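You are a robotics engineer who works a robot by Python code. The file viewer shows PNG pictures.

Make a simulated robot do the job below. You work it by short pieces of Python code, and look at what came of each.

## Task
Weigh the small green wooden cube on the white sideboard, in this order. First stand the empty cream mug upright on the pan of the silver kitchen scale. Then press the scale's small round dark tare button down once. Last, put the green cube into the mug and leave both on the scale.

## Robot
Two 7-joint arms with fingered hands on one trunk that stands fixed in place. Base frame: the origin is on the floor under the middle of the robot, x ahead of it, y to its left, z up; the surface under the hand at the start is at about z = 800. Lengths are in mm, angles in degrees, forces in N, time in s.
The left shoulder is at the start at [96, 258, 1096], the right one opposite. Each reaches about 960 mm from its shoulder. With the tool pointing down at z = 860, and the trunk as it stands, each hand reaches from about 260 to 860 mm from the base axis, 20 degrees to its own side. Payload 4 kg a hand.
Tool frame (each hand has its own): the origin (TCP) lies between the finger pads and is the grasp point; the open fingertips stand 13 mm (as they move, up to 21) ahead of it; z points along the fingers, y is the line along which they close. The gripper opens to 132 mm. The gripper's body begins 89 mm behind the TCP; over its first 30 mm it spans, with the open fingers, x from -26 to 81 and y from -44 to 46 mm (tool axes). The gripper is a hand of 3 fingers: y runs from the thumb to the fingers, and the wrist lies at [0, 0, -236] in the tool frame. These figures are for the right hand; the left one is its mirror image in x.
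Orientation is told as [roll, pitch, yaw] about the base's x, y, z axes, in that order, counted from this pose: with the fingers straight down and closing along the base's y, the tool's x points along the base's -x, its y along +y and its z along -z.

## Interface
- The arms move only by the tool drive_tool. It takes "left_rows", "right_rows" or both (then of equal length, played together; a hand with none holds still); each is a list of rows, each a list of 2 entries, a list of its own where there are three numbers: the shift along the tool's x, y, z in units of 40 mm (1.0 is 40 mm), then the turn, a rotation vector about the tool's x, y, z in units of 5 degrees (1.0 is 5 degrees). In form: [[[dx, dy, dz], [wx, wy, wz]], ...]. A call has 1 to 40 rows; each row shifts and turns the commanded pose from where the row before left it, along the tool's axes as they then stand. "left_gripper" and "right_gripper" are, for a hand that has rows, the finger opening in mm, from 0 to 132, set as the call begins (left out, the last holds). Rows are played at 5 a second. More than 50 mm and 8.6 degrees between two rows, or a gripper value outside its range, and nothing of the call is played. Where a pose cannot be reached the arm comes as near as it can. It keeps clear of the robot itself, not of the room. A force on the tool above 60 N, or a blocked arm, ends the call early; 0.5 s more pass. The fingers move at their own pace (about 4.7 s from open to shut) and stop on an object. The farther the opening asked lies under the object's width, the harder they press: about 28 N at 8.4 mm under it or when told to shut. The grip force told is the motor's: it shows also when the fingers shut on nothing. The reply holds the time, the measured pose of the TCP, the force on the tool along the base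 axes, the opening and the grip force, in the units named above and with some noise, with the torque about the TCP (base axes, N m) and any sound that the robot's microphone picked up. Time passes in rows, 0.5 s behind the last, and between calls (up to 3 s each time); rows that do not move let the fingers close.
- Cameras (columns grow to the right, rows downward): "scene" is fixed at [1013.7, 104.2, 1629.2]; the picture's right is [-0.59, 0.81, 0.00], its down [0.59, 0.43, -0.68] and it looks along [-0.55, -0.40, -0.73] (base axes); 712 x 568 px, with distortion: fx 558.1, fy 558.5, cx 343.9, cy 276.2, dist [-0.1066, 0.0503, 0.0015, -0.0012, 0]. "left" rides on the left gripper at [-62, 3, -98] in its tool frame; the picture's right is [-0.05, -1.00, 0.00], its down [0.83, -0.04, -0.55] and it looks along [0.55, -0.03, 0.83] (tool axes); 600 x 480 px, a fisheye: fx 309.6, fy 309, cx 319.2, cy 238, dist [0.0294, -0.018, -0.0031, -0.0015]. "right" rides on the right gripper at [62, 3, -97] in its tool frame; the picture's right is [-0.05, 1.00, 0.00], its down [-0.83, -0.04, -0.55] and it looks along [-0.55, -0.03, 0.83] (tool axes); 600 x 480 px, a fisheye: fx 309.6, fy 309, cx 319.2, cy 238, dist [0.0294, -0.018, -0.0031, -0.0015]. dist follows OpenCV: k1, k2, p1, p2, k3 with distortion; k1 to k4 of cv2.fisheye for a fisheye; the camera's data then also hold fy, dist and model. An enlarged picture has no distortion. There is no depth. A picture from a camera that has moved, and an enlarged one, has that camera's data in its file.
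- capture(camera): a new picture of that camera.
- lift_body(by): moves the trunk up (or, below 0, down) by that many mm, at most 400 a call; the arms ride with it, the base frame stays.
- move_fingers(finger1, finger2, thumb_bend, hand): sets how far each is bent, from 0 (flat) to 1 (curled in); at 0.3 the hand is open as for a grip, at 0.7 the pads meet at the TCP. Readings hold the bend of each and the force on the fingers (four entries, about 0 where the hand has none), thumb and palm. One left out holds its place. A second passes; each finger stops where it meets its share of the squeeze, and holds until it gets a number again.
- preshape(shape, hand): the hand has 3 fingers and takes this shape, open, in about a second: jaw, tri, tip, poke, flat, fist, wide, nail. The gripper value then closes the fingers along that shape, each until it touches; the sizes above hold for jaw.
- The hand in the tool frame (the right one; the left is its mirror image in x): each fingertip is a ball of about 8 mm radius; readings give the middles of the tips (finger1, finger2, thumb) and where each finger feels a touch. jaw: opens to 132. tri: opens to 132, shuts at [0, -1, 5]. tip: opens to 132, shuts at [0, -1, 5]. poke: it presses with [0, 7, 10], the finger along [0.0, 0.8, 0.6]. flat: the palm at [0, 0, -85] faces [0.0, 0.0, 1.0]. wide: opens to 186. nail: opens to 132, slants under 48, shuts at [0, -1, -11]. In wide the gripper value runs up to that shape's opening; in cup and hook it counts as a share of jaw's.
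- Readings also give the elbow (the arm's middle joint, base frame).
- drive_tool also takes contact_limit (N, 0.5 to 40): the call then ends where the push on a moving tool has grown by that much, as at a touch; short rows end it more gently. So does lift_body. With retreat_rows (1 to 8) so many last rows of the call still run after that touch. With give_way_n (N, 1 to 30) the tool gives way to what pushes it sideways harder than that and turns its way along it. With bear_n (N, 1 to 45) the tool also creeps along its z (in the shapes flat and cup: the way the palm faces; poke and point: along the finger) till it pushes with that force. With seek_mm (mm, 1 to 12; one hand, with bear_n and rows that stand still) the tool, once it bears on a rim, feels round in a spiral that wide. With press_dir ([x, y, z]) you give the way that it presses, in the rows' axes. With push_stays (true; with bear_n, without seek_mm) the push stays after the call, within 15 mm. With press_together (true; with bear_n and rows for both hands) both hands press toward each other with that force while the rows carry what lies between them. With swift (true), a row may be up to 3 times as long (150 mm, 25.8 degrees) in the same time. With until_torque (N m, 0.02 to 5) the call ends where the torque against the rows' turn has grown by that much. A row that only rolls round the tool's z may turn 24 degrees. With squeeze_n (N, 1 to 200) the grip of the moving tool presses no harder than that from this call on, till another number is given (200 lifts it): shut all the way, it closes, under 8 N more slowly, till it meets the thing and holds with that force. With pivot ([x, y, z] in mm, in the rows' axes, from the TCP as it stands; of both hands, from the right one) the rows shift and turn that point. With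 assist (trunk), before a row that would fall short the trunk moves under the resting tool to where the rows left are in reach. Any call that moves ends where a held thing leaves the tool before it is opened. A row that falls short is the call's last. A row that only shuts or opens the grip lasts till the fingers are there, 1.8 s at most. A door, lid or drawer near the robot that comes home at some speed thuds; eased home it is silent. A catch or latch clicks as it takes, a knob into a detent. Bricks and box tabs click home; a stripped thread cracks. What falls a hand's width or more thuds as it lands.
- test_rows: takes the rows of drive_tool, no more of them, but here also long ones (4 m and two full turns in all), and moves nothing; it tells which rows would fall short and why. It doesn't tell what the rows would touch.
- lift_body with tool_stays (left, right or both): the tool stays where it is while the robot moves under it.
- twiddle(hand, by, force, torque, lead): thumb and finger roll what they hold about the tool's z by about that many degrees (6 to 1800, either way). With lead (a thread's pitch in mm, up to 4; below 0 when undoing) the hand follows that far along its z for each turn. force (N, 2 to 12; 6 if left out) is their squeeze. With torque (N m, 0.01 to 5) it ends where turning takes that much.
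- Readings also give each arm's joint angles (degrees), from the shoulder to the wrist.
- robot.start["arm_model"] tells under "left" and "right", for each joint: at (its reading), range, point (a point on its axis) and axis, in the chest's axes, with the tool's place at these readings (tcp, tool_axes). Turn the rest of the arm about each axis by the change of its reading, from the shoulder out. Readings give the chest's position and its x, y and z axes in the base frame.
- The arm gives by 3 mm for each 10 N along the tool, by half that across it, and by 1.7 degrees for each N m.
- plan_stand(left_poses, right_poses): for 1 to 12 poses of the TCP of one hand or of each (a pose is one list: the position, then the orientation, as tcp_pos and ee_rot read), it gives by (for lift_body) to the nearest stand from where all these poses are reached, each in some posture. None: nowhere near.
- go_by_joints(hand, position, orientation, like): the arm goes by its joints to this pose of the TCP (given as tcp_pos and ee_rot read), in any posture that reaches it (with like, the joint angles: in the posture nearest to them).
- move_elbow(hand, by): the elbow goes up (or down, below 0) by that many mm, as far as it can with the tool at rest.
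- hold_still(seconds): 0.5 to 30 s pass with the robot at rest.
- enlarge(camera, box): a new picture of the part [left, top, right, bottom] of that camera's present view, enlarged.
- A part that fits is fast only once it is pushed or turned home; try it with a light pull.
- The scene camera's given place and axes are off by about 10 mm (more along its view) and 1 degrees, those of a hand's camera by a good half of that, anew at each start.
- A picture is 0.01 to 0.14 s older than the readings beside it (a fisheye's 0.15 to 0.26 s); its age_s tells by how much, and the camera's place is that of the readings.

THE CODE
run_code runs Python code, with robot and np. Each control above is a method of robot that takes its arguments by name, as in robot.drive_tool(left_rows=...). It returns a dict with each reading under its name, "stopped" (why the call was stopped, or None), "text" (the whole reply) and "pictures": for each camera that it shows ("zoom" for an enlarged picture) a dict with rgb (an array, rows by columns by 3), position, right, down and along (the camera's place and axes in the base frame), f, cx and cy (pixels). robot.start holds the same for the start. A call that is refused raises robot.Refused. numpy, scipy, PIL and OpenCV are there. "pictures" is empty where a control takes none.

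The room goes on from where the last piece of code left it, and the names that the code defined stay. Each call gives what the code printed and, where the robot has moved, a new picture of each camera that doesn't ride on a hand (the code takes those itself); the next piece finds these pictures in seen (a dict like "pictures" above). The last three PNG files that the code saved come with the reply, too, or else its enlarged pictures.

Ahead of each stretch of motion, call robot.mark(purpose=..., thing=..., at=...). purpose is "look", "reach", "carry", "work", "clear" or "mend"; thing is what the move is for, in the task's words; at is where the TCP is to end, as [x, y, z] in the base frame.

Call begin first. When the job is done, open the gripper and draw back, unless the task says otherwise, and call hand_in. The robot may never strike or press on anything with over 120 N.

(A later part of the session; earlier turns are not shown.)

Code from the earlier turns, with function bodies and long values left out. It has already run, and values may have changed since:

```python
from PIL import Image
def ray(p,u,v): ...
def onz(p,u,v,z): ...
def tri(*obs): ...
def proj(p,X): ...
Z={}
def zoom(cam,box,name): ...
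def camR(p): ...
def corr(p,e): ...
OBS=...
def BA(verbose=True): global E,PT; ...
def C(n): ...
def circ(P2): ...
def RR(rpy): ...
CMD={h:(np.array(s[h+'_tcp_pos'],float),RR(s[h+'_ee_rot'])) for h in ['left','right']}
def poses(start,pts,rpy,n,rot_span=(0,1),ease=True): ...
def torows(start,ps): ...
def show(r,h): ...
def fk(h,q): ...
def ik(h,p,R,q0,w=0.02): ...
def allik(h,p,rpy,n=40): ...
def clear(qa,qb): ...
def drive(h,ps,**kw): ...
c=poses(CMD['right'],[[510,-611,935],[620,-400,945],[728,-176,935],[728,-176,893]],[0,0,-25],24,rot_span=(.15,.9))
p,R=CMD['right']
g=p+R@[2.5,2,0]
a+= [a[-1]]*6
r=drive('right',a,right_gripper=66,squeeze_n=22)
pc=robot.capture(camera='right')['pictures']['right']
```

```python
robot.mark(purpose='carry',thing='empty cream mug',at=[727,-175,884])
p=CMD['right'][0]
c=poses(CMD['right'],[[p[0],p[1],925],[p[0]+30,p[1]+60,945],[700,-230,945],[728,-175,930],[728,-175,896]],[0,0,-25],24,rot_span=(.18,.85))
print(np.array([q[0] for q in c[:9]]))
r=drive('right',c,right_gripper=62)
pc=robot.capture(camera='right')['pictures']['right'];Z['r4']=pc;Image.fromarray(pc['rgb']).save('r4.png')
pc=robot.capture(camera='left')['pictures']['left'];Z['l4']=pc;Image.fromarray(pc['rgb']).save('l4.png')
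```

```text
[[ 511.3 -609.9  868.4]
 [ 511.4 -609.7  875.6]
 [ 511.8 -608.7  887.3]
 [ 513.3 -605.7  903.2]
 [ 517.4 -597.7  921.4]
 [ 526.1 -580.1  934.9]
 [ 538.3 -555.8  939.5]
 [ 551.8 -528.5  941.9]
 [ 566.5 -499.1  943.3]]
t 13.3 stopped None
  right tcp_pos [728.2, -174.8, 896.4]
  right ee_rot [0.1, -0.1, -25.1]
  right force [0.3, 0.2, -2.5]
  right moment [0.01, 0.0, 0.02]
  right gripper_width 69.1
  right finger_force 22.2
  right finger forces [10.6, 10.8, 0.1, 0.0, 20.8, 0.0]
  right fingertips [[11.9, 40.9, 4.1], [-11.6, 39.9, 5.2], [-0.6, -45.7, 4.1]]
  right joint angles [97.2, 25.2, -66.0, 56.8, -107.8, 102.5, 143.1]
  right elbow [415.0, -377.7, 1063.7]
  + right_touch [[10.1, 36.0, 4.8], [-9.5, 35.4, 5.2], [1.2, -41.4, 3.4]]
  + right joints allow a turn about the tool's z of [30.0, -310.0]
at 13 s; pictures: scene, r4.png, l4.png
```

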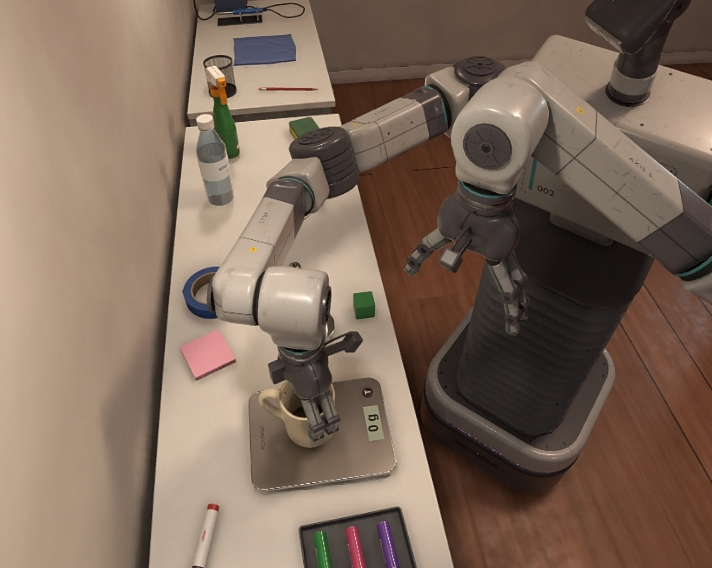

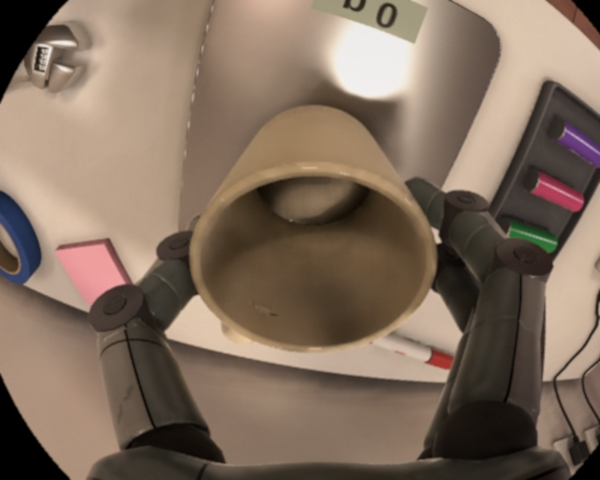

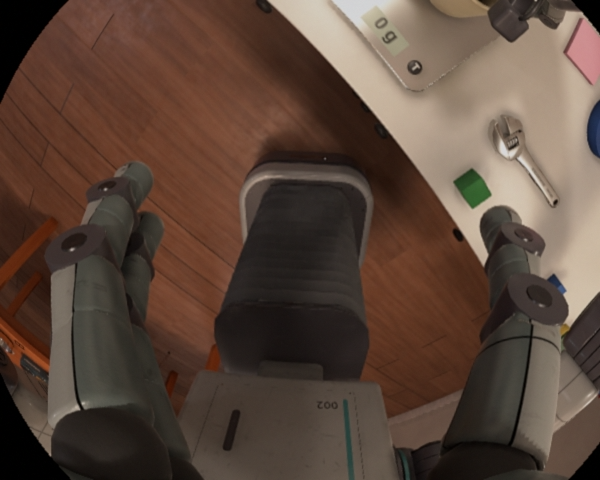

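```python
p,R=CMD['right']
a=[(p-[0,0,d],R) for d in [4,7.5,10,11.7,13,14.3,15.6,17]]
r=drive('right',a,contact_limit=3)
print(r['text'][:300])
zoom('scene',[235,355,415,515],'s5');
```

```text
t 15.4 stopped stopped in row 8 (right hand): the force on the tool changed by as much as was asked; the commanded pose now lies on the row's line, as far along as the tool got
  right tcp_pos [727.9, -174.5, 882.5]
  right ee_rot [0.1, -0.1, -25.1]
  right force [-0.7, -0.4, -1.7]
  right moment [0.01, -0.02, -0.01]
  right gripper_width 69.1
  right finger_force 22.5
  right finger forces [10.9, 11.0, 0.1, 0.0, 21.1, 0.0]
  right fingertips [[11.9, 40.9, 4.1], [-11.6, 39.9, 5.2], [-0.6, -45.7, 4.1]]
  right joint angles [96.2, 25.5, -66.2, 57.1, -108.1, 101.5, 143.1]
  right elbow [410.7, -379.4, 1055.2]
  + right_touch [[10.1, 35.8, 6.1], [-9.8, 33.9, 3.9], [1.3, -40.9, 3.1]]
  + right joints allow a turn about the tool's z of [30.0, -310.0]
  + stopped in row 8 (right hand) the force on the tool changed by as much as was asked; the commanded pose now lies on the row's line, as far along as the tool got
time_s: 15.4
left_tcp_pos: [570.0, -39.8, 1095.7]
left_ee_rot: [0.1, 0.1, 0.0]
left_force: [0.6, 0.4, -0.1]
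left_moment: [0.0, -0.01, -0.02]
left_gripper_width: 131.9
left_finger_force: 0.0
left_shape: jaw
left_bend: [0.3, 0.3, 0.3]
left_finger forces: [0.1, 0.0, 0.0, 0.0, 0.0, 0.0]
left_fingertips:
at 15 s; pictures: scene, s5.png
```

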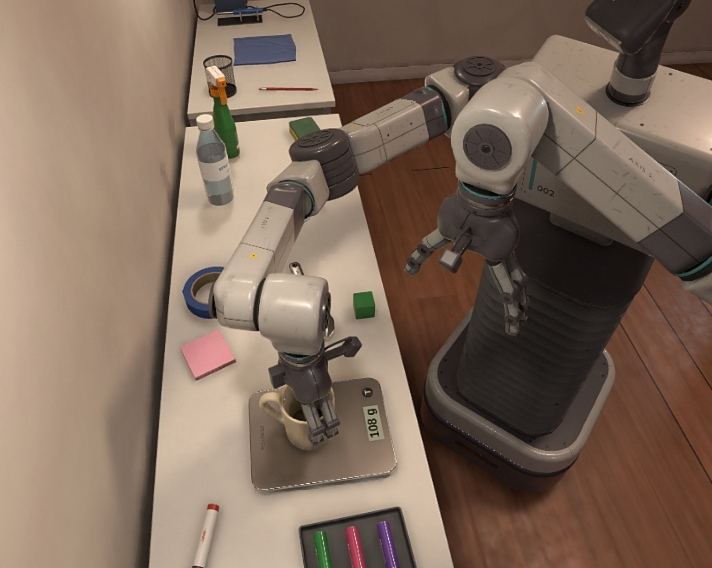

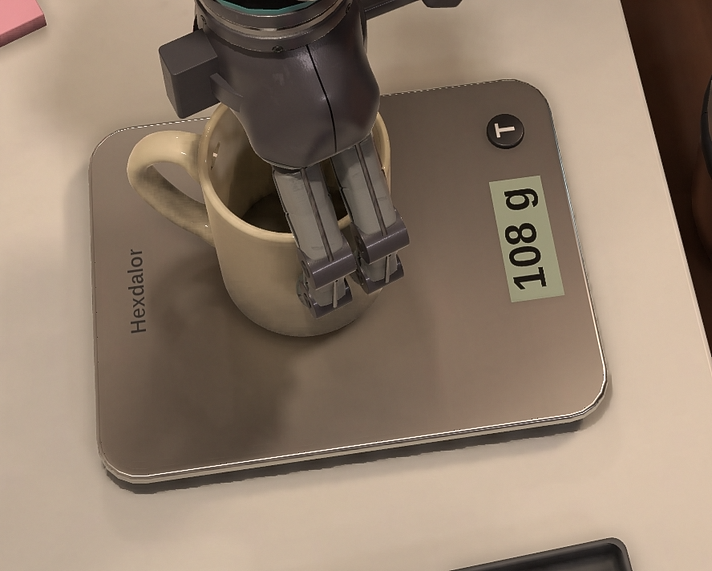

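```python
robot.mark(purpose='clear',thing='empty cream mug',at=[728,-175,952])
p,R=CMD['right']
a=[(p,R)]*5+poses(CMD['right'],[[p[0],p[1],952]],None,6)
r=drive('right',a,right_gripper=100)
pc=robot.capture(camera='right')['pictures']['right'];Z['r6']=pc;Image.fromarray(pc['rgb']).save('r6.png')
u,v=proj(C('r6'),[727,-177,912])[0]
zoom('right',[int(u-110),int(v-110),int(u+110),int(v+110)],'r6_mug')
zoom('scene',[235,355,415,515],'s6');
```

```text
t 19.2 stopped None
  right tcp_pos [728.2, -174.6, 952.8]
  right ee_rot [0.1, -0.1, -25.1]
  right force [0.8, 0.4, 0.9]
  right moment [-0.02, -0.02, -0.01]
  right gripper_width 98.8
  right finger_force 0.2
  right finger forces [0.1, 0.0, 0.1, 0.0, 0.0, 0.0]
  right fingertips [[11.8, 57.9, 4.4], [-12.2, 57.9, 4.6], [-0.4, -58.7, 4.8]]
  right joint angles [102.1, 23.9, -65.0, 54.5, -106.8, 107.0, 142.4]
  right elbow [417.3, -370.1, 1093.8]
  + right joints allow a turn about the tool's z of [30.0, -310.0]
at 19 s; pictures: scene, r6.png, r6_mug.png, s6.png
```

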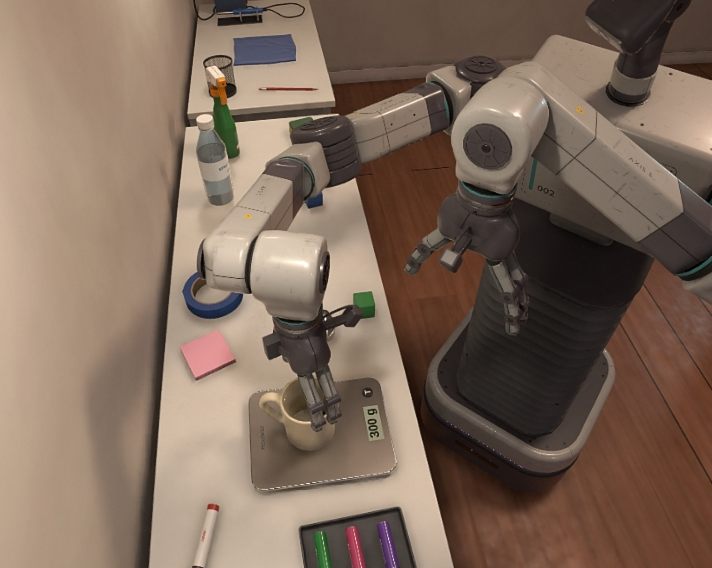

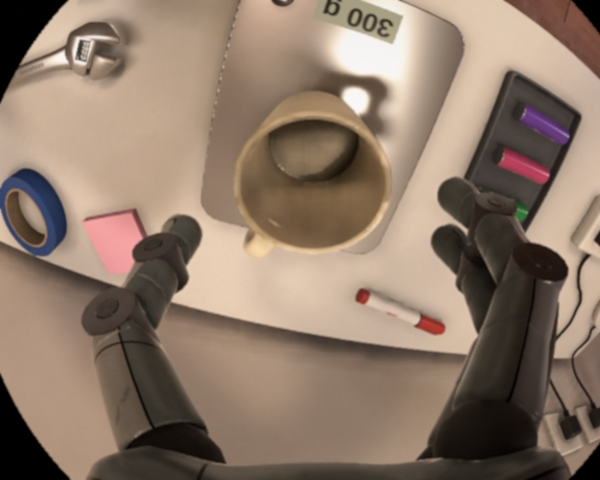

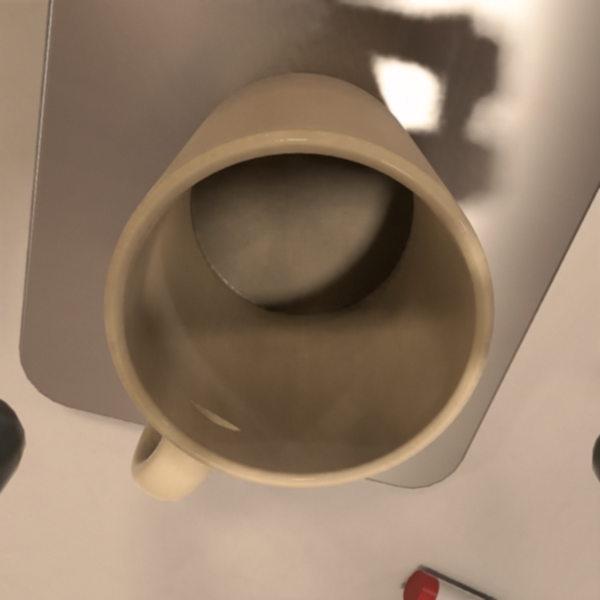

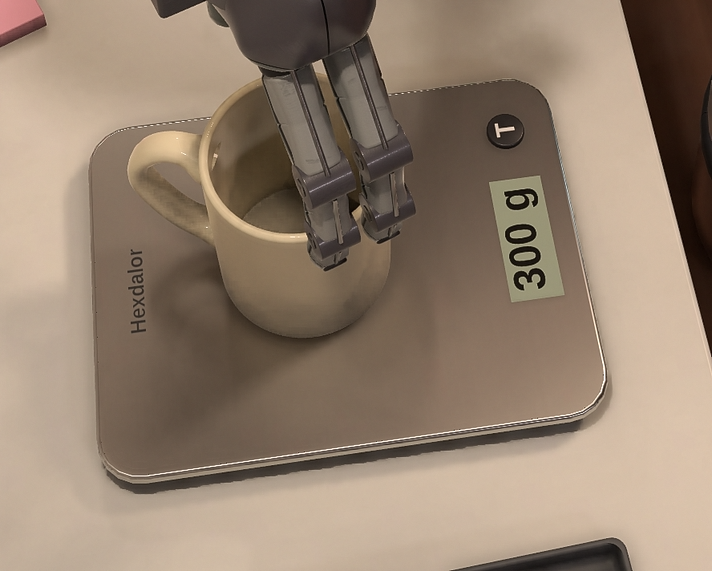

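```python
for z in [910,912,914]:
    print(z,circ([onz(C('r6_mug'),*q,z) for q in [(104,302),(297,130),(494,318),(305,487)]]),circ([onz(C('r6_mug'),*q,z-1) for q in [(123,305),(297,153),(474,318),(305,474)]]))
for z in [822,826,830]:
    print('floor',z,circ([onz(C('r6_mug'),*q,z) for q in [(190,205),(232,287),(300,315),(413,205)]]))
zoom('right',[250,0,420,60],'r6_btn')
robot.mark(purpose='reach',thing='tare button',at=[618,-145,836])
r=robot.preshape(shape='poke',hand='left');show(r,'left');print(r['left_bend'])
pc=robot.capture(camera='left')['pictures']['left'];Z['l7']=pc;Image.fromarray(pc['rgb']).save('l7.png')
zoom('scene',[395,190,555,345],'s7');
```

```text
910 (array([ 729.4, -179.2]), np.float64(41.54905230780493), array([ 0.3, -0.3,  0.3, -0.2])) (array([ 729.8, -179.6]), np.float64(37.74956784434646), array([ 0.2, -0.2,  0.2, -0.2]))
912 (array([ 728.6, -178.8]), np.float64(40.98088481506298), array([ 0.3, -0.3,  0.3, -0.2])) (array([ 729. , -179.1]), np.float64(37.23686238315437), array([ 0.2, -0.2,  0.2, -0.2]))
914 (array([ 727.8, -178.3]), np.float64(40.412717322307884), array([ 0.2, -0.3,  0.2, -0.2])) (array([ 728.1, -178.7]), np.float64(36.724156921929385), array([ 0.2, -0.2,  0.2, -0.2]))
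floor 822 (array([ 728.2, -178.6]), np.float64(34.93628404317375), array([ 0.2, -0.4,  0.3, -0.1]))
floor 826 (array([ 727.2, -178.1]), np.float64(34.3397361366317), array([ 0.2, -0.4,  0.3, -0.1]))
floor 830 (array([ 726.3, -177.5]), np.float64(33.74318823008246), array([ 0.2, -0.4,  0.3, -0.1]))
t 20.8 stopped None
  left tcp_pos [569.9, -39.7, 1096.0]
  left ee_rot [0.1, 0.1, 0.0]
  left force [0.1, -0.2, 0.1]
  left moment [-0.02, 0.07, -0.03]
  left gripper_width 0.2
  left finger_force 0.0
  left finger forces [0.0, 0.1, 0.1, 0.0, 0.0, 0.0]
  left fingertips [[-12.0, 16.4, -18.6], [11.7, 15.6, -18.9], [-0.1, 27.8, -16.3]]
  left joint angles [116.0, 8.8, -66.3, 87.5, 100.5, -115.5, 173.3]
  left elbow [428.1, 280.7, 1176.5]
[0.73, 0.73, 1.0]
at 21 s; pictures: scene, r6_btn.png, l7.png, s7.png
```

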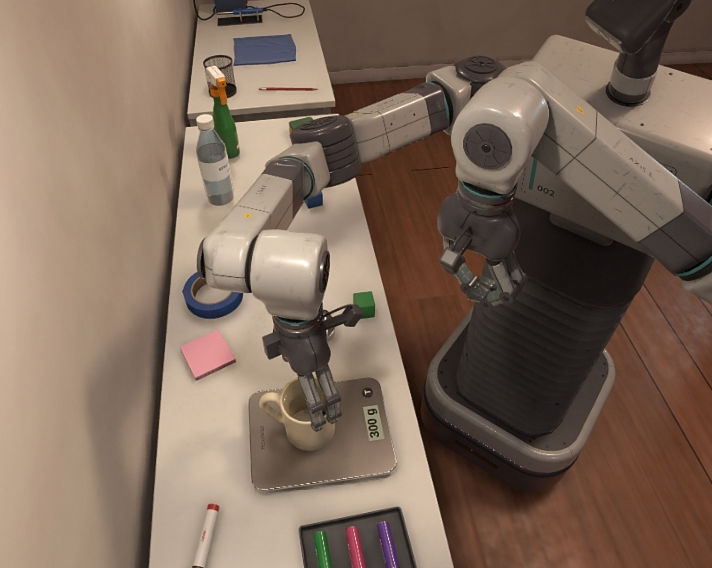

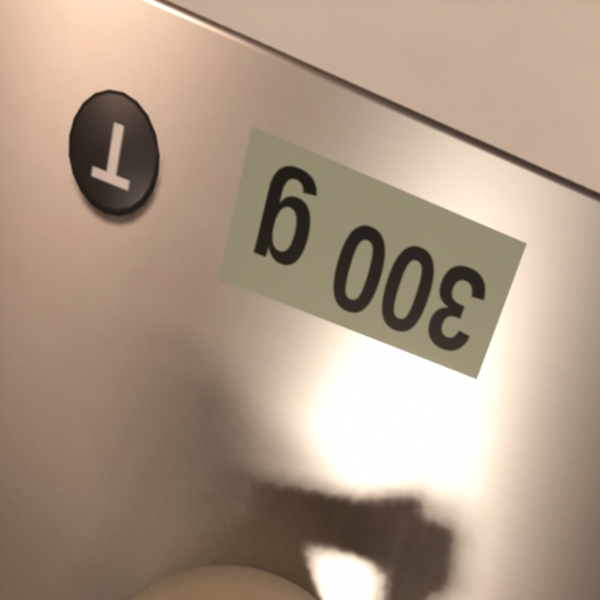

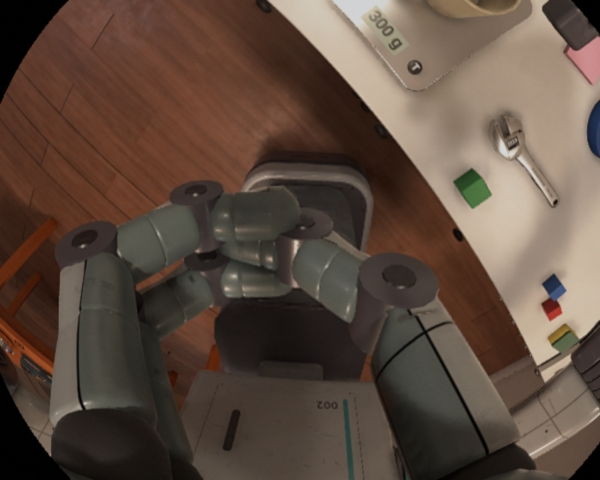

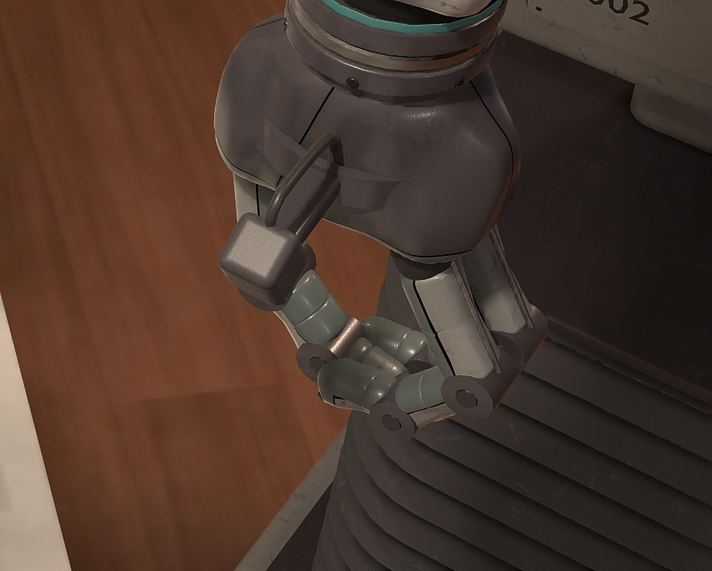

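```python
r=robot.capture(camera='left');print(r['text'][:900]);pc=r['pictures']['left'];Z['l7']=pc;Image.fromarray(pc['rgb']).save('l7.png')
zoom('scene',[395,190,555,345],'s7');
```

```text
taken
at 21 s; pictures: l7.png, s7.png
```

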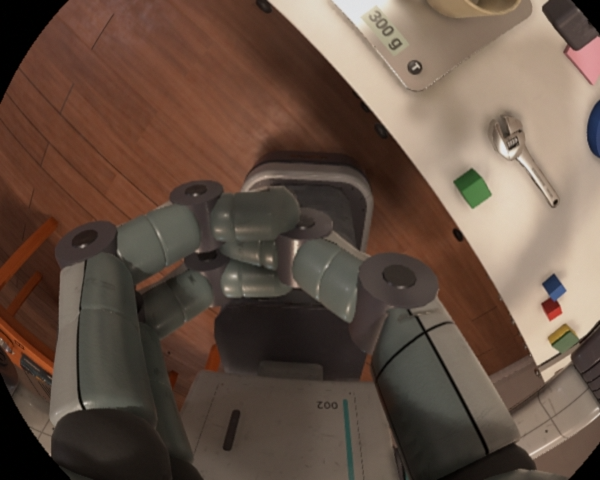

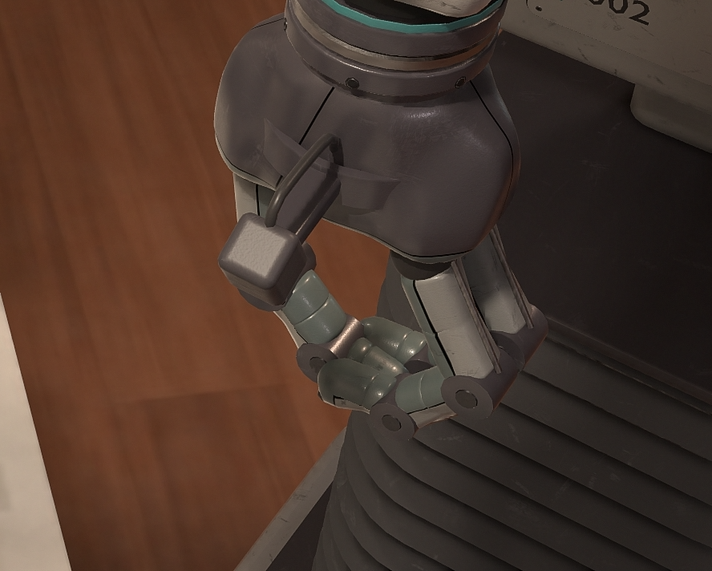

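```python
OBS['button'].append(('r6_btn',114,150));OBS['d1'].append(('r6_btn',219,277));OBS['d2'].append(('r6_btn',253,127));OBS['d3'].append(('r6_btn',527,244));OBS['d4'].append(('r6_btn',477,379))
BA(False)
print({k:PT[k] for k in ['rim','button','c1','c2','c3','c4','c4b','spot','H','d1','d3']})
print('btn r6',onz(C('r6_btn'),114,150,821),circ([onz(C('r6_btn'),*q,821) for q in [(69,150),(108,90),(159,155),(118,210)]]))
cube=np.mean([PT[k] for k in ['c1','c2','c3','c4']],0);print(cube)
btn=PT['button'].copy()
Rl=RR([-7,-12,0]);tipc=np.array([0,1,5.])
hov=btn+[0,0,8+30]-Rl@tipc;print(hov)
ra=poses(CMD['right'],[[620,-250,960],[cube[0],cube[1],950],[cube[0],cube[1],885]],[0,0,45],15,rot_span=(.1,.9))
la=[CMD['left']]*7+poses(CMD['left'],[[hov[0]-5,hov[1]+20,980],hov],[-7,-12,0],13,rot_span=(0,.8))
ra+=[ra[-1]]*(len(la)-len(ra))
print([round(np.linalg.norm((a[0]+a[1]@[0,0,-236]-b[0]-b[1]@[0,0,-236])[:2])) for a,b in zip(ra,la)])
print(robot.test_rows(right_rows=torows(CMD['right'],ra),left_rows=torows(CMD['left'],la))['text'])
la2=la+poses(la[-1],[hov-[0,0,34]],None,3);ra2=ra+[ra[-1]]*3
print(robot.test_rows(right_rows=torows(CMD['right'],ra2),left_rows=torows(CMD['left'],la2))['text'])
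```

```text
[[4.43, 11.64, -2.54, -0.73, -0.85, -0.18], [1.76, 3.45, 2.36, -0.52, -0.94, -0.2], [-1.36, -0.87, -7.73, -0.16, 0.36, 0.36]]
{'rim': array([ 507.7, -610.7,  893.7]), 'button': array([ 618.3, -144. ,  821.4]), 'c1': array([ 469. , -281.2,  834.5]), 'c2': array([ 444.3, -256.7,  834.2]), 'c3': array([ 468.8, -232.3,  834.5]), 'c4': array([ 493.5, -257. ,  834.8]), 'c4b': array([ 493. , -256.3,  800.3]), 'spot': array([ 573.2, -386.2,  800.4]), 'H': array([ 795.4, -215.7,  820.2]), 'd1': array([ 644.6, -134.8,  818.3]), 'd3': array([670.6, -75.1, 819.1])}
btn r6 [ 618.2 -144.   821. ] (array([ 618.4, -144.1]), np.float64(8.764927960463416), array([ 0.2, -0.2,  0.2, -0.2]))
[ 468.9 -256.8  834.5]
[ 617.3 -144.3  864.3]
[206, 204, 201, 199, 198, 200, 204, 209, 210, 211, 212, 209, 202, 194, 187, 181, 177, 175, 173, 173]
every row is in reach
left fingertips at the last pose, as now bent (base frame): [[624.0, -125.0, 885.0], [600.0, -125.0, 880.0], [613.0, -114.0, 879.0]]
right fingertips at the last pose, as now bent (base frame): [[420.0, -226.0, 881.0], [436.0, -209.0, 881.0], [511.0, -300.0, 882.0]]
every row is in reach
left fingertips at the last pose, as now bent (base frame): [[624.0, -125.0, 851.0], [600.0, -125.0, 846.0], [613.0, -114.0, 845.0]]
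right fingertips at the last pose, as now bent (base frame): [[420.0, -226.0, 881.0], [436.0, -209.0, 881.0], [511.0, -300.0, 882.0]]
at 21 s; pictures: scene
```

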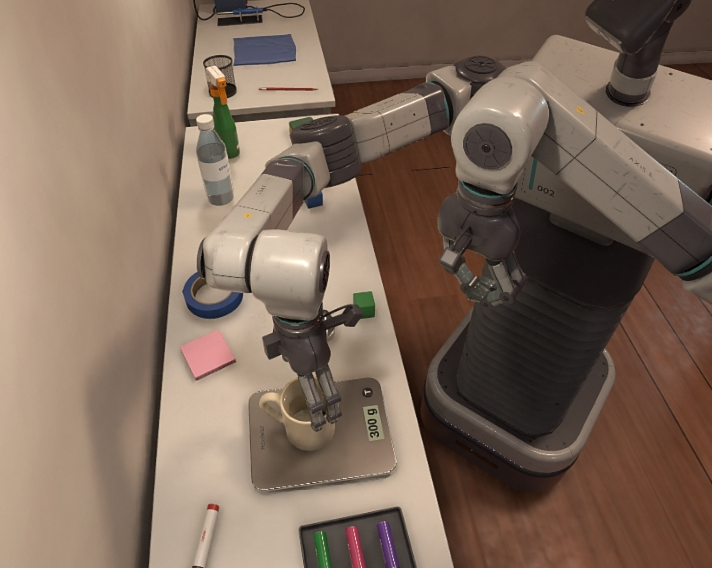

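```python
robot.mark(purpose='reach',thing='small green wooden cube',at=[469,-257,885])
ra=poses(CMD['right'],[[620,-240,960],[cube[0],cube[1],945],[cube[0],cube[1],885]],[0,0,45],15,rot_span=(.05,.95))
r=drive('right',ra,right_gripper=58)
print(r['left_shape'],r['left_bend'],r['left_fingertips'],r['left_gripper_width'])
pc=robot.capture(camera='right')['pictures']['right'];Z['r8']=pc;Image.fromarray(pc['rgb']).save('r8.png')
u,v=proj(C('r8'),cube-[0,0,10])[0]
zoom('right',[int(u-70),int(v-70),int(u+70),int(v+70)],'r8_cube')
pc=robot.capture(camera='left')['pictures']['left'];Z['l8']=pc;Image.fromarray(pc['rgb']).save('l8.png')
```

```text
t 24.6 stopped None
  right tcp_pos [469.2, -256.5, 885.3]
  right ee_rot [0.2, 0.2, 45.2]
  right force [0.2, -1.1, -0.4]
  right moment [-0.01, -0.01, 0.02]
  right gripper_width 57.6
  right finger_force 0.0
  right finger forces [0.1, 0.1, 0.1, 0.0, 0.1, 0.0]
  right fingertips [[13.6, 37.3, 5.2], [-12.1, 35.3, 5.8], [0.5, -37.9, 3.6]]
  right joint angles [93.8, 67.3, -72.8, 118.1, -90.7, 98.1, 94.9]
  right elbow [252.7, -559.8, 1071.4]
  + right joints allow a turn about the tool's z of [70.0, -260.0]
poke [0.73, 0.73, 1.0] [[-11.6, 15.9, -20.8], [12.6, 16.2, -21.6], [0.6, 27.4, -17.6]] 0.2
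at 25 s; pictures: scene, r8.png, r8_cube.png, l8.png
```

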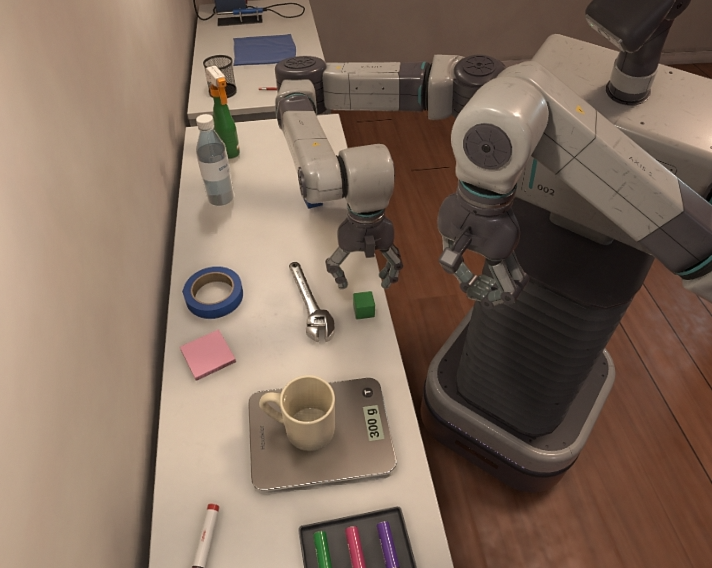

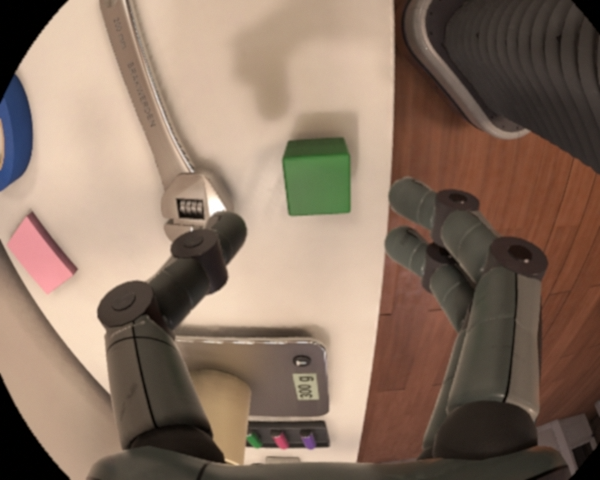

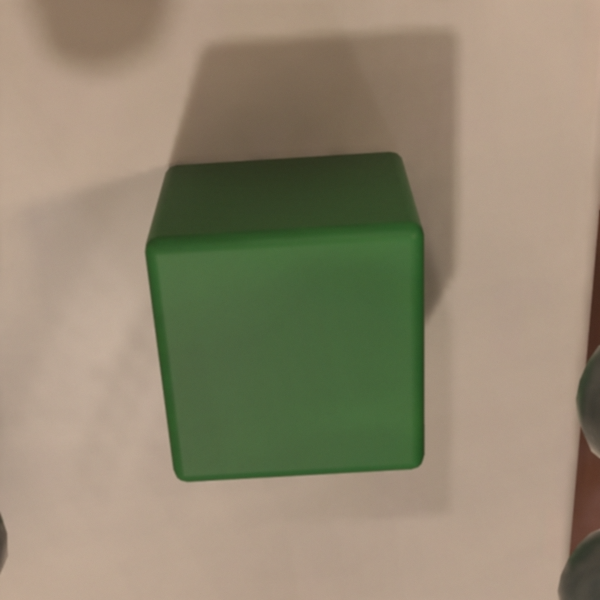

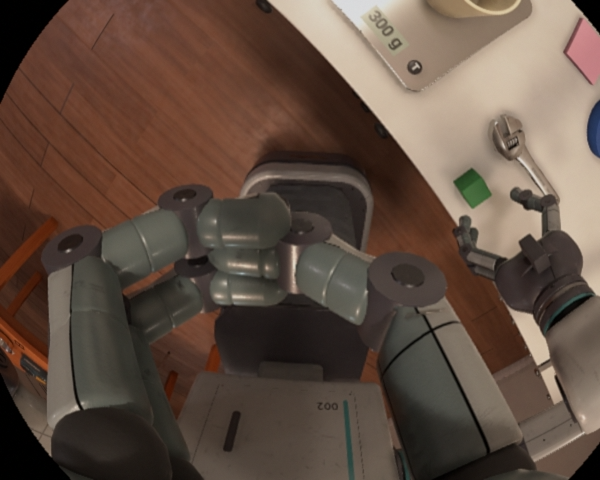

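```python
robot.mark(purpose='reach',thing='tare button',at=[618,-135,834])
r=robot.move_fingers(hand='left',thumb_bend=0.7);show(r,'left');print(r['left_bend'],r['left_shape'])
pc=robot.capture(camera='left')['pictures']['left'];Z['l9']=pc;Image.fromarray(pc['rgb']).save('l9.png')
zoom('scene',[395,190,555,345],'s9');zoom('scene',[235,355,415,515],'s9_mug');
```

```text
t 26.4 stopped None
  left tcp_pos [567.7, -37.9, 1097.8]
  left ee_rot [0.1, 0.1, 0.0]
  left force [0.1, -0.5, -0.5]
  left moment [0.0, 0.03, 0.03]
  left gripper_width 0.2
  left finger_force 0.1
  left finger forces [0.0, 0.0, 0.0, 0.0, 0.0, 0.0]
  left fingertips [[-12.2, 13.9, -23.0], [12.0, 14.4, -22.8], [0.8, 23.8, -22.6]]
  left joint angles [115.8, 9.2, -66.3, 87.7, 100.6, -115.5, 173.2]
  left elbow [425.0, 285.5, 1171.1]
  + left_mean force [-0.05, -0.16, -0.01]
  + right_mean force [-0.12, 0.19, -0.13]
[0.75, 0.75, 0.98] fingers
at 26 s; pictures: scene, l9.png, s9.png, s9_mug.png
```

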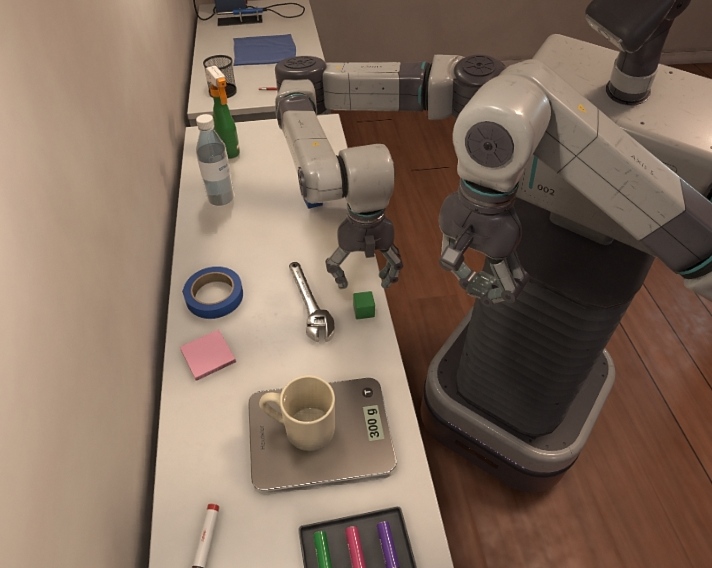

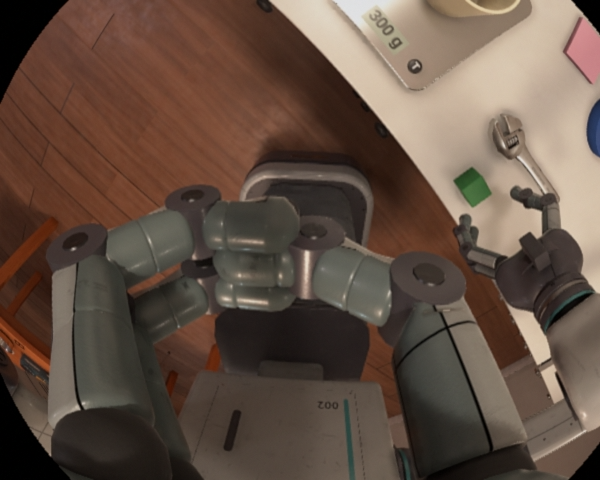

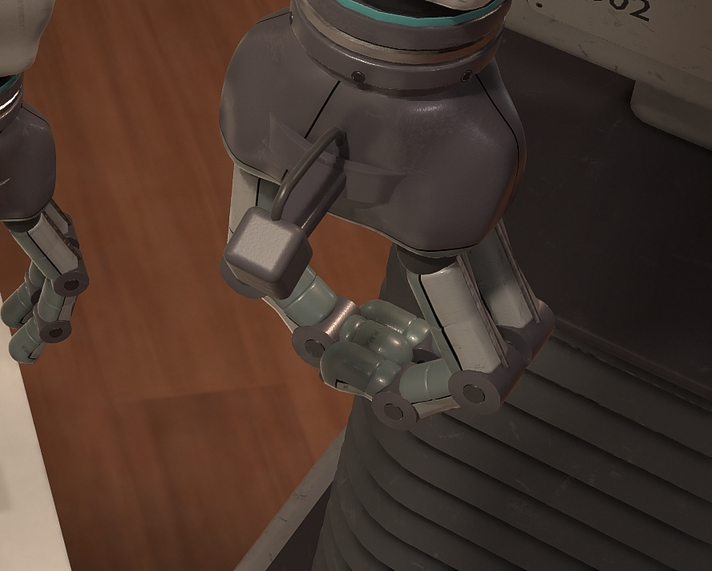

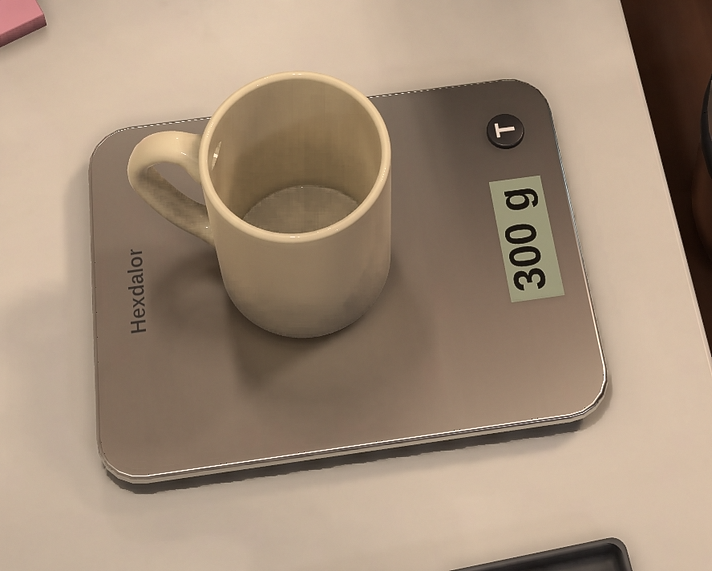

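```python
robot.mark(purpose='mend',thing='left thumb, for the tare button',at=[570,-40,1096])
r=robot.move_fingers(hand='left',finger1=0.35,finger2=0.35,thumb_bend=0.0);show(r,'left');print(r['left_bend'],r['left_shape'])
pc=robot.capture(camera='left')['pictures']['left'];Z['l10']=pc;Image.fromarray(pc['rgb']).save('l10.png')
zoom('scene',[395,190,555,345],'s10');
```

```text
t 27.7 stopped None
  left tcp_pos [567.7, -37.9, 1097.7]
  left ee_rot [0.1, 0.1, 0.0]
  left force [0.2, 0.0, -0.5]
  left moment [0.0, -0.02, -0.02]
  left gripper_width 29.2
  left finger_force 0.0
  left finger forces [0.0, 0.0, 0.1, 0.0, 0.0, 0.1]
  left fingertips [[-11.6, 28.1, -7.6], [11.9, 28.0, -7.8], [-0.8, -12.8, 4.9]]
  left joint angles [115.8, 9.1, -66.3, 87.7, 100.6, -115.5, 173.2]
  left elbow [425.0, 285.5, 1171.1]
  + left_mean force [0.24, -0.17, -0.25]
  + right_mean force [0.23, -0.47, 0.16]
[0.61, 0.61, 0.37] fingers
at 28 s; pictures: scene, l10.png, s10.png
```

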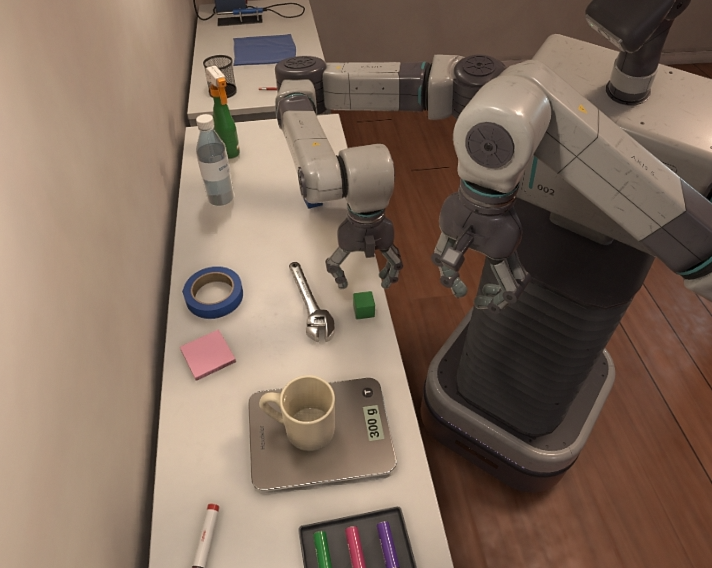

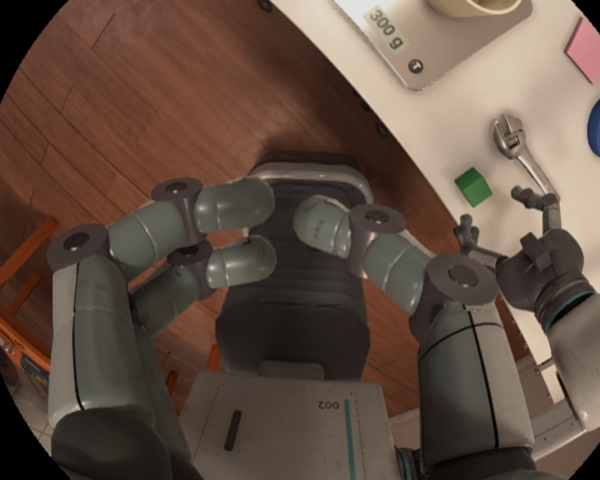

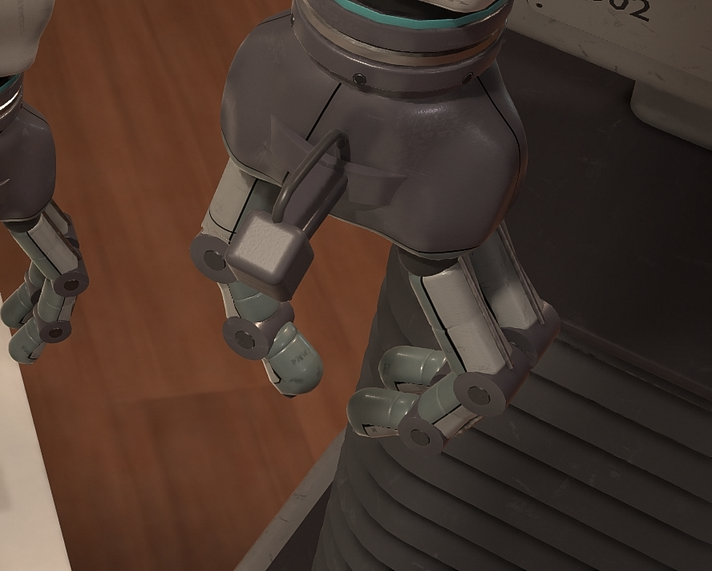

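```python
CMD['left']=(np.array(r['left_tcp_pos']),RR(r['left_ee_rot']))
rpyl=[0,-8,0];Rl=RR(rpyl);tipc=np.array([0,-33,14.])
hov=btn+[0,0,8+30]-Rl@tipc;print(hov)
la=poses(CMD['left'],[[hov[0]-8,hov[1]+10,975],hov],rpyl,12,rot_span=(0,.8))
t=robot.test_rows(left_rows=torows(CMD['left'],la+poses(la[-1],[hov-[0,0,35]],None,3)))['text'];print(t)
if t.startswith('every row'):
    robot.mark(purpose='reach',thing='tare button',at=hov.round().tolist())
    r=drive('left',la);print(r['left_bend'],r['left_shape'])
    pc=robot.capture(camera='left')['pictures']['left'];Z['l11']=pc;Image.fromarray(pc['rgb']).save('l11.png')
    u,v=proj(C('l11'),btn+[0,0,15])[0]
    zoom('left',[int(u-80),int(v-80),int(u+80),int(v+80)],'l11_btn')
    zoom('right',[240,320,370,450],'r11_btn')
```

```text
[ 616.4 -111.   873.2]
every row is in reach
left fingertips at the last pose, as now bent (base frame): [[628.0, -82.0, 848.0], [604.0, -82.0, 844.0], [617.0, -124.0, 833.0]]
t 30.5 stopped None
  left tcp_pos [617.3, -110.8, 872.2]
  left ee_rot [0.1, -7.8, -0.1]
  left force [0.2, 0.0, -0.1]
  left moment [0.01, 0.01, 0.03]
  left gripper_width 147.6
  left finger_force 0.0
  left finger forces [0.1, 0.0, 0.0, 0.0, 0.1, 0.0]
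  left fingertips [[-11.7, 66.5, 5.4], [12.1, 66.4, 4.4], [0.3, -95.7, -9.0]]
  left joint angles [117.6, 2.5, -102.0, 86.6, 95.2, -78.5, 173.1]
  left elbow [430.9, 242.8, 1164.5]
  + left joints allow a turn about the tool's z of [340.0, 0.0]
[0.35, 0.35, 0.25] fingers
at 30 s; pictures: scene, l11.png, l11_btn.png, r11_btn.png
```

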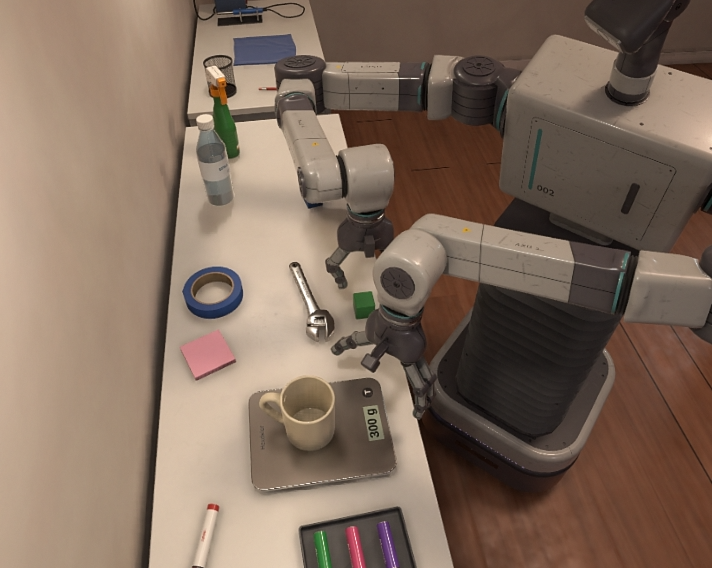

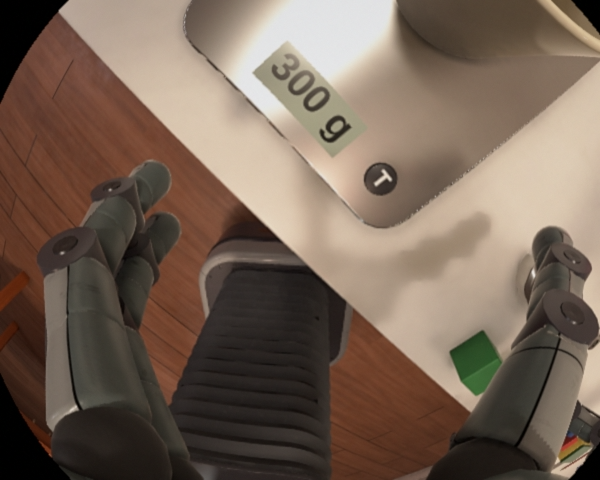

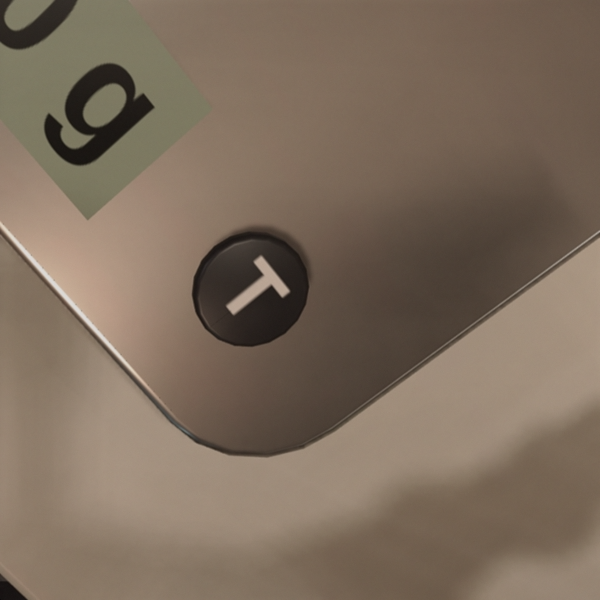

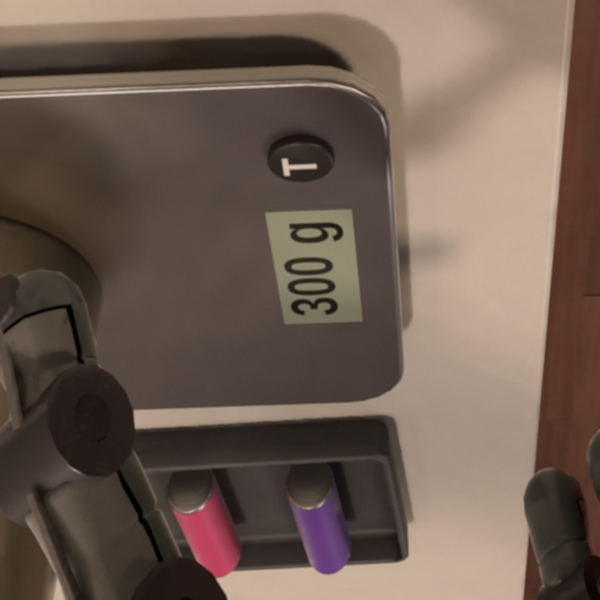

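```python
print('btn from left',onz(C('l11_btn'),251,291,821.4), tri((C('l11_btn'),251,291),(C('r6_btn'),114,150),(C('r11_btn'),301,163)))
r=robot.move_fingers(hand='left',thumb_bend=0.555);show(r,'left');print(r['left_bend'],r['left_shape'])
def tips(r,h): return np.array(r[h+'_tcp_pos'])+np.array(r[h+'_fingertips'])@RR(r[h+'_ee_rot']).T
print(tips(r,'left'))
pc=robot.capture(camera='left')['pictures']['left'];Z['l12']=pc;Image.fromarray(pc['rgb']).save('l12.png')
zoom('right',[240,320,370,450],'r12_btn');
```

```text
btn from left [ 619.  -143.4  821.4] (array([ 618.9, -144.2,  821. ]), [0.7, 0.7, 1.2])
t 31.7 stopped None
  left tcp_pos [617.1, -110.7, 872.5]
  left ee_rot [0.1, -7.8, -0.1]
  left force [0.0, 0.2, 0.2]
  left moment [-0.01, -0.01, 0.03]
  left gripper_width 106.4
  left finger_force 0.1
  left finger forces [0.0, 0.0, 0.1, 0.0, 0.0, 0.0]
  left fingertips [[-11.7, 66.5, 5.4], [12.1, 66.4, 4.4], [0.5, -55.0, 8.7]]
  left joint angles [117.6, 2.6, -101.9, 86.6, 95.2, -78.6, 173.1]
  left elbow [428.3, 241.8, 1159.9]
  + left_mean force [-0.1, 0.03, -0.02]
  + right_mean force [-0.04, 0.1, 0.23]
[0.35, 0.35, 0.35] fingers
[[ 629.5  -44.2  868.9]
 [ 605.8  -44.3  866.6]
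 [ 617.7 -165.7  863.7]]
at 32 s; pictures: scene, l12.png, r12_btn.png
```

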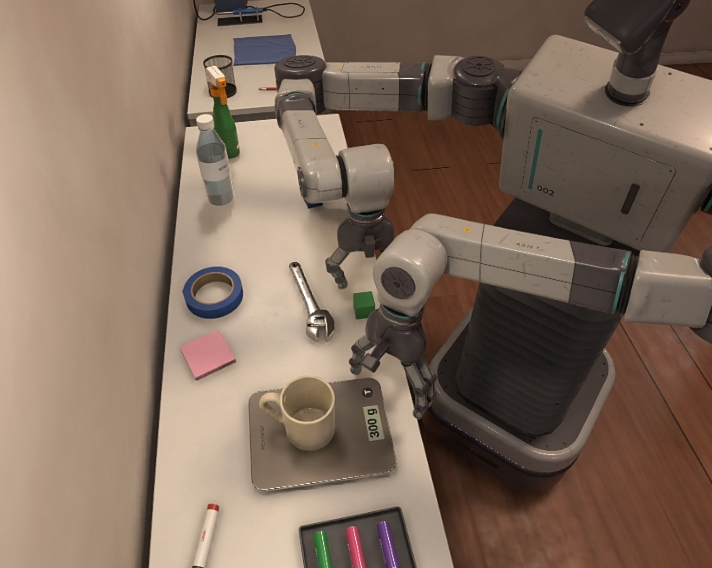

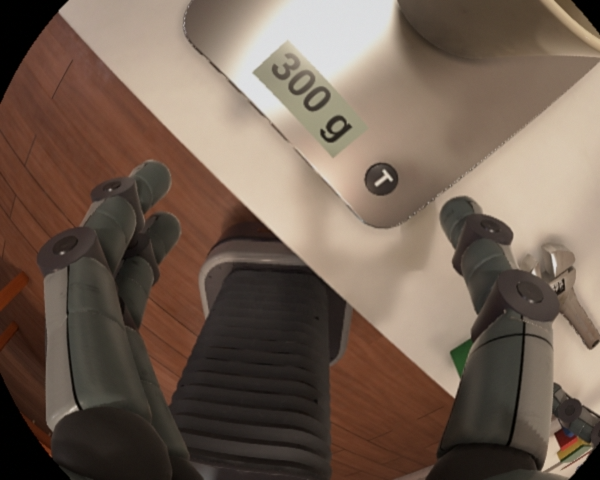

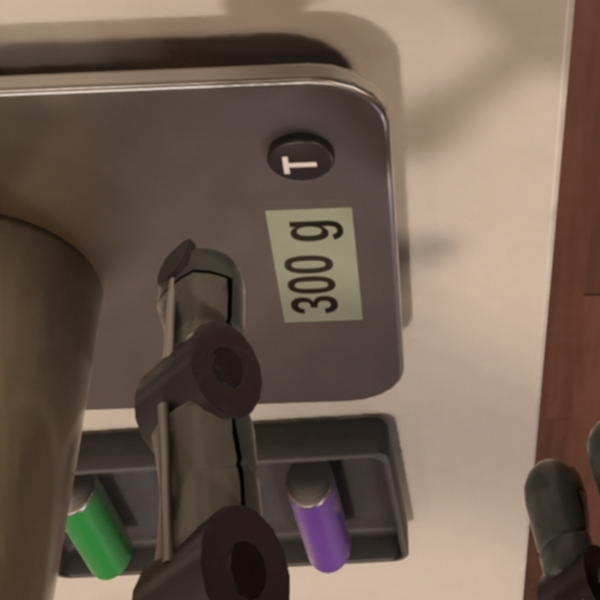

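```python
btn=np.array([618.8,-143.9,821.3])
p,R=CMD['left']
robot.mark(purpose='reach',thing='tare button',at=[617,-111,849])
r=drive('left',poses(CMD['left'],[p+[1,0,-24]],None,6));print(r['left_bend'])
print(tips(r,'left'))
pc=robot.capture(camera='left')['pictures']['left'];Z['l13']=pc;Image.fromarray(pc['rgb']).save('l13.png')
u,v=proj(C('l13'),btn+[0,0,12])[0]
zoom('left',[int(u-80),int(v-80),int(u+80),int(v+80)],'l13_btn')
zoom('right',[240,320,370,450],'r13_btn');
print(proj(C('l13_btn'),tips(r,'left')[2]),proj(C('r13_btn'),tips(r,'left')[2]))
```

```text
t 33.3 stopped None
  left tcp_pos [617.0, -111.5, 847.8]
  left ee_rot [0.1, -7.7, -0.1]
  left force [0.0, 0.5, 0.3]
  left moment [0.0, 0.01, 0.01]
  left gripper_width 84.7
  left finger_force 0.1
  left finger forces [0.0, 0.1, 0.1, 0.1, 0.1, 0.0]
  left fingertips [[-11.7, 66.5, 5.4], [12.1, 66.4, 4.4], [1.0, -33.0, 3.8]]
  left joint angles [119.8, 0.9, -107.7, 86.2, 98.1, -73.0, 173.0]
  left elbow [427.8, 233.0, 1170.6]
  + left joints allow a turn about the tool's z of [340.0, 0.0]
[0.35, 0.35, 0.54]
[[ 629.4  -45.   844.1]
 [ 605.7  -45.1  841.9]
 [ 616.5 -144.5  843.8]]
[[292.4 368.7]] [[309. 243.]]
at 33 s; pictures: scene, l13.png, l13_btn.png, r13_btn.png
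```

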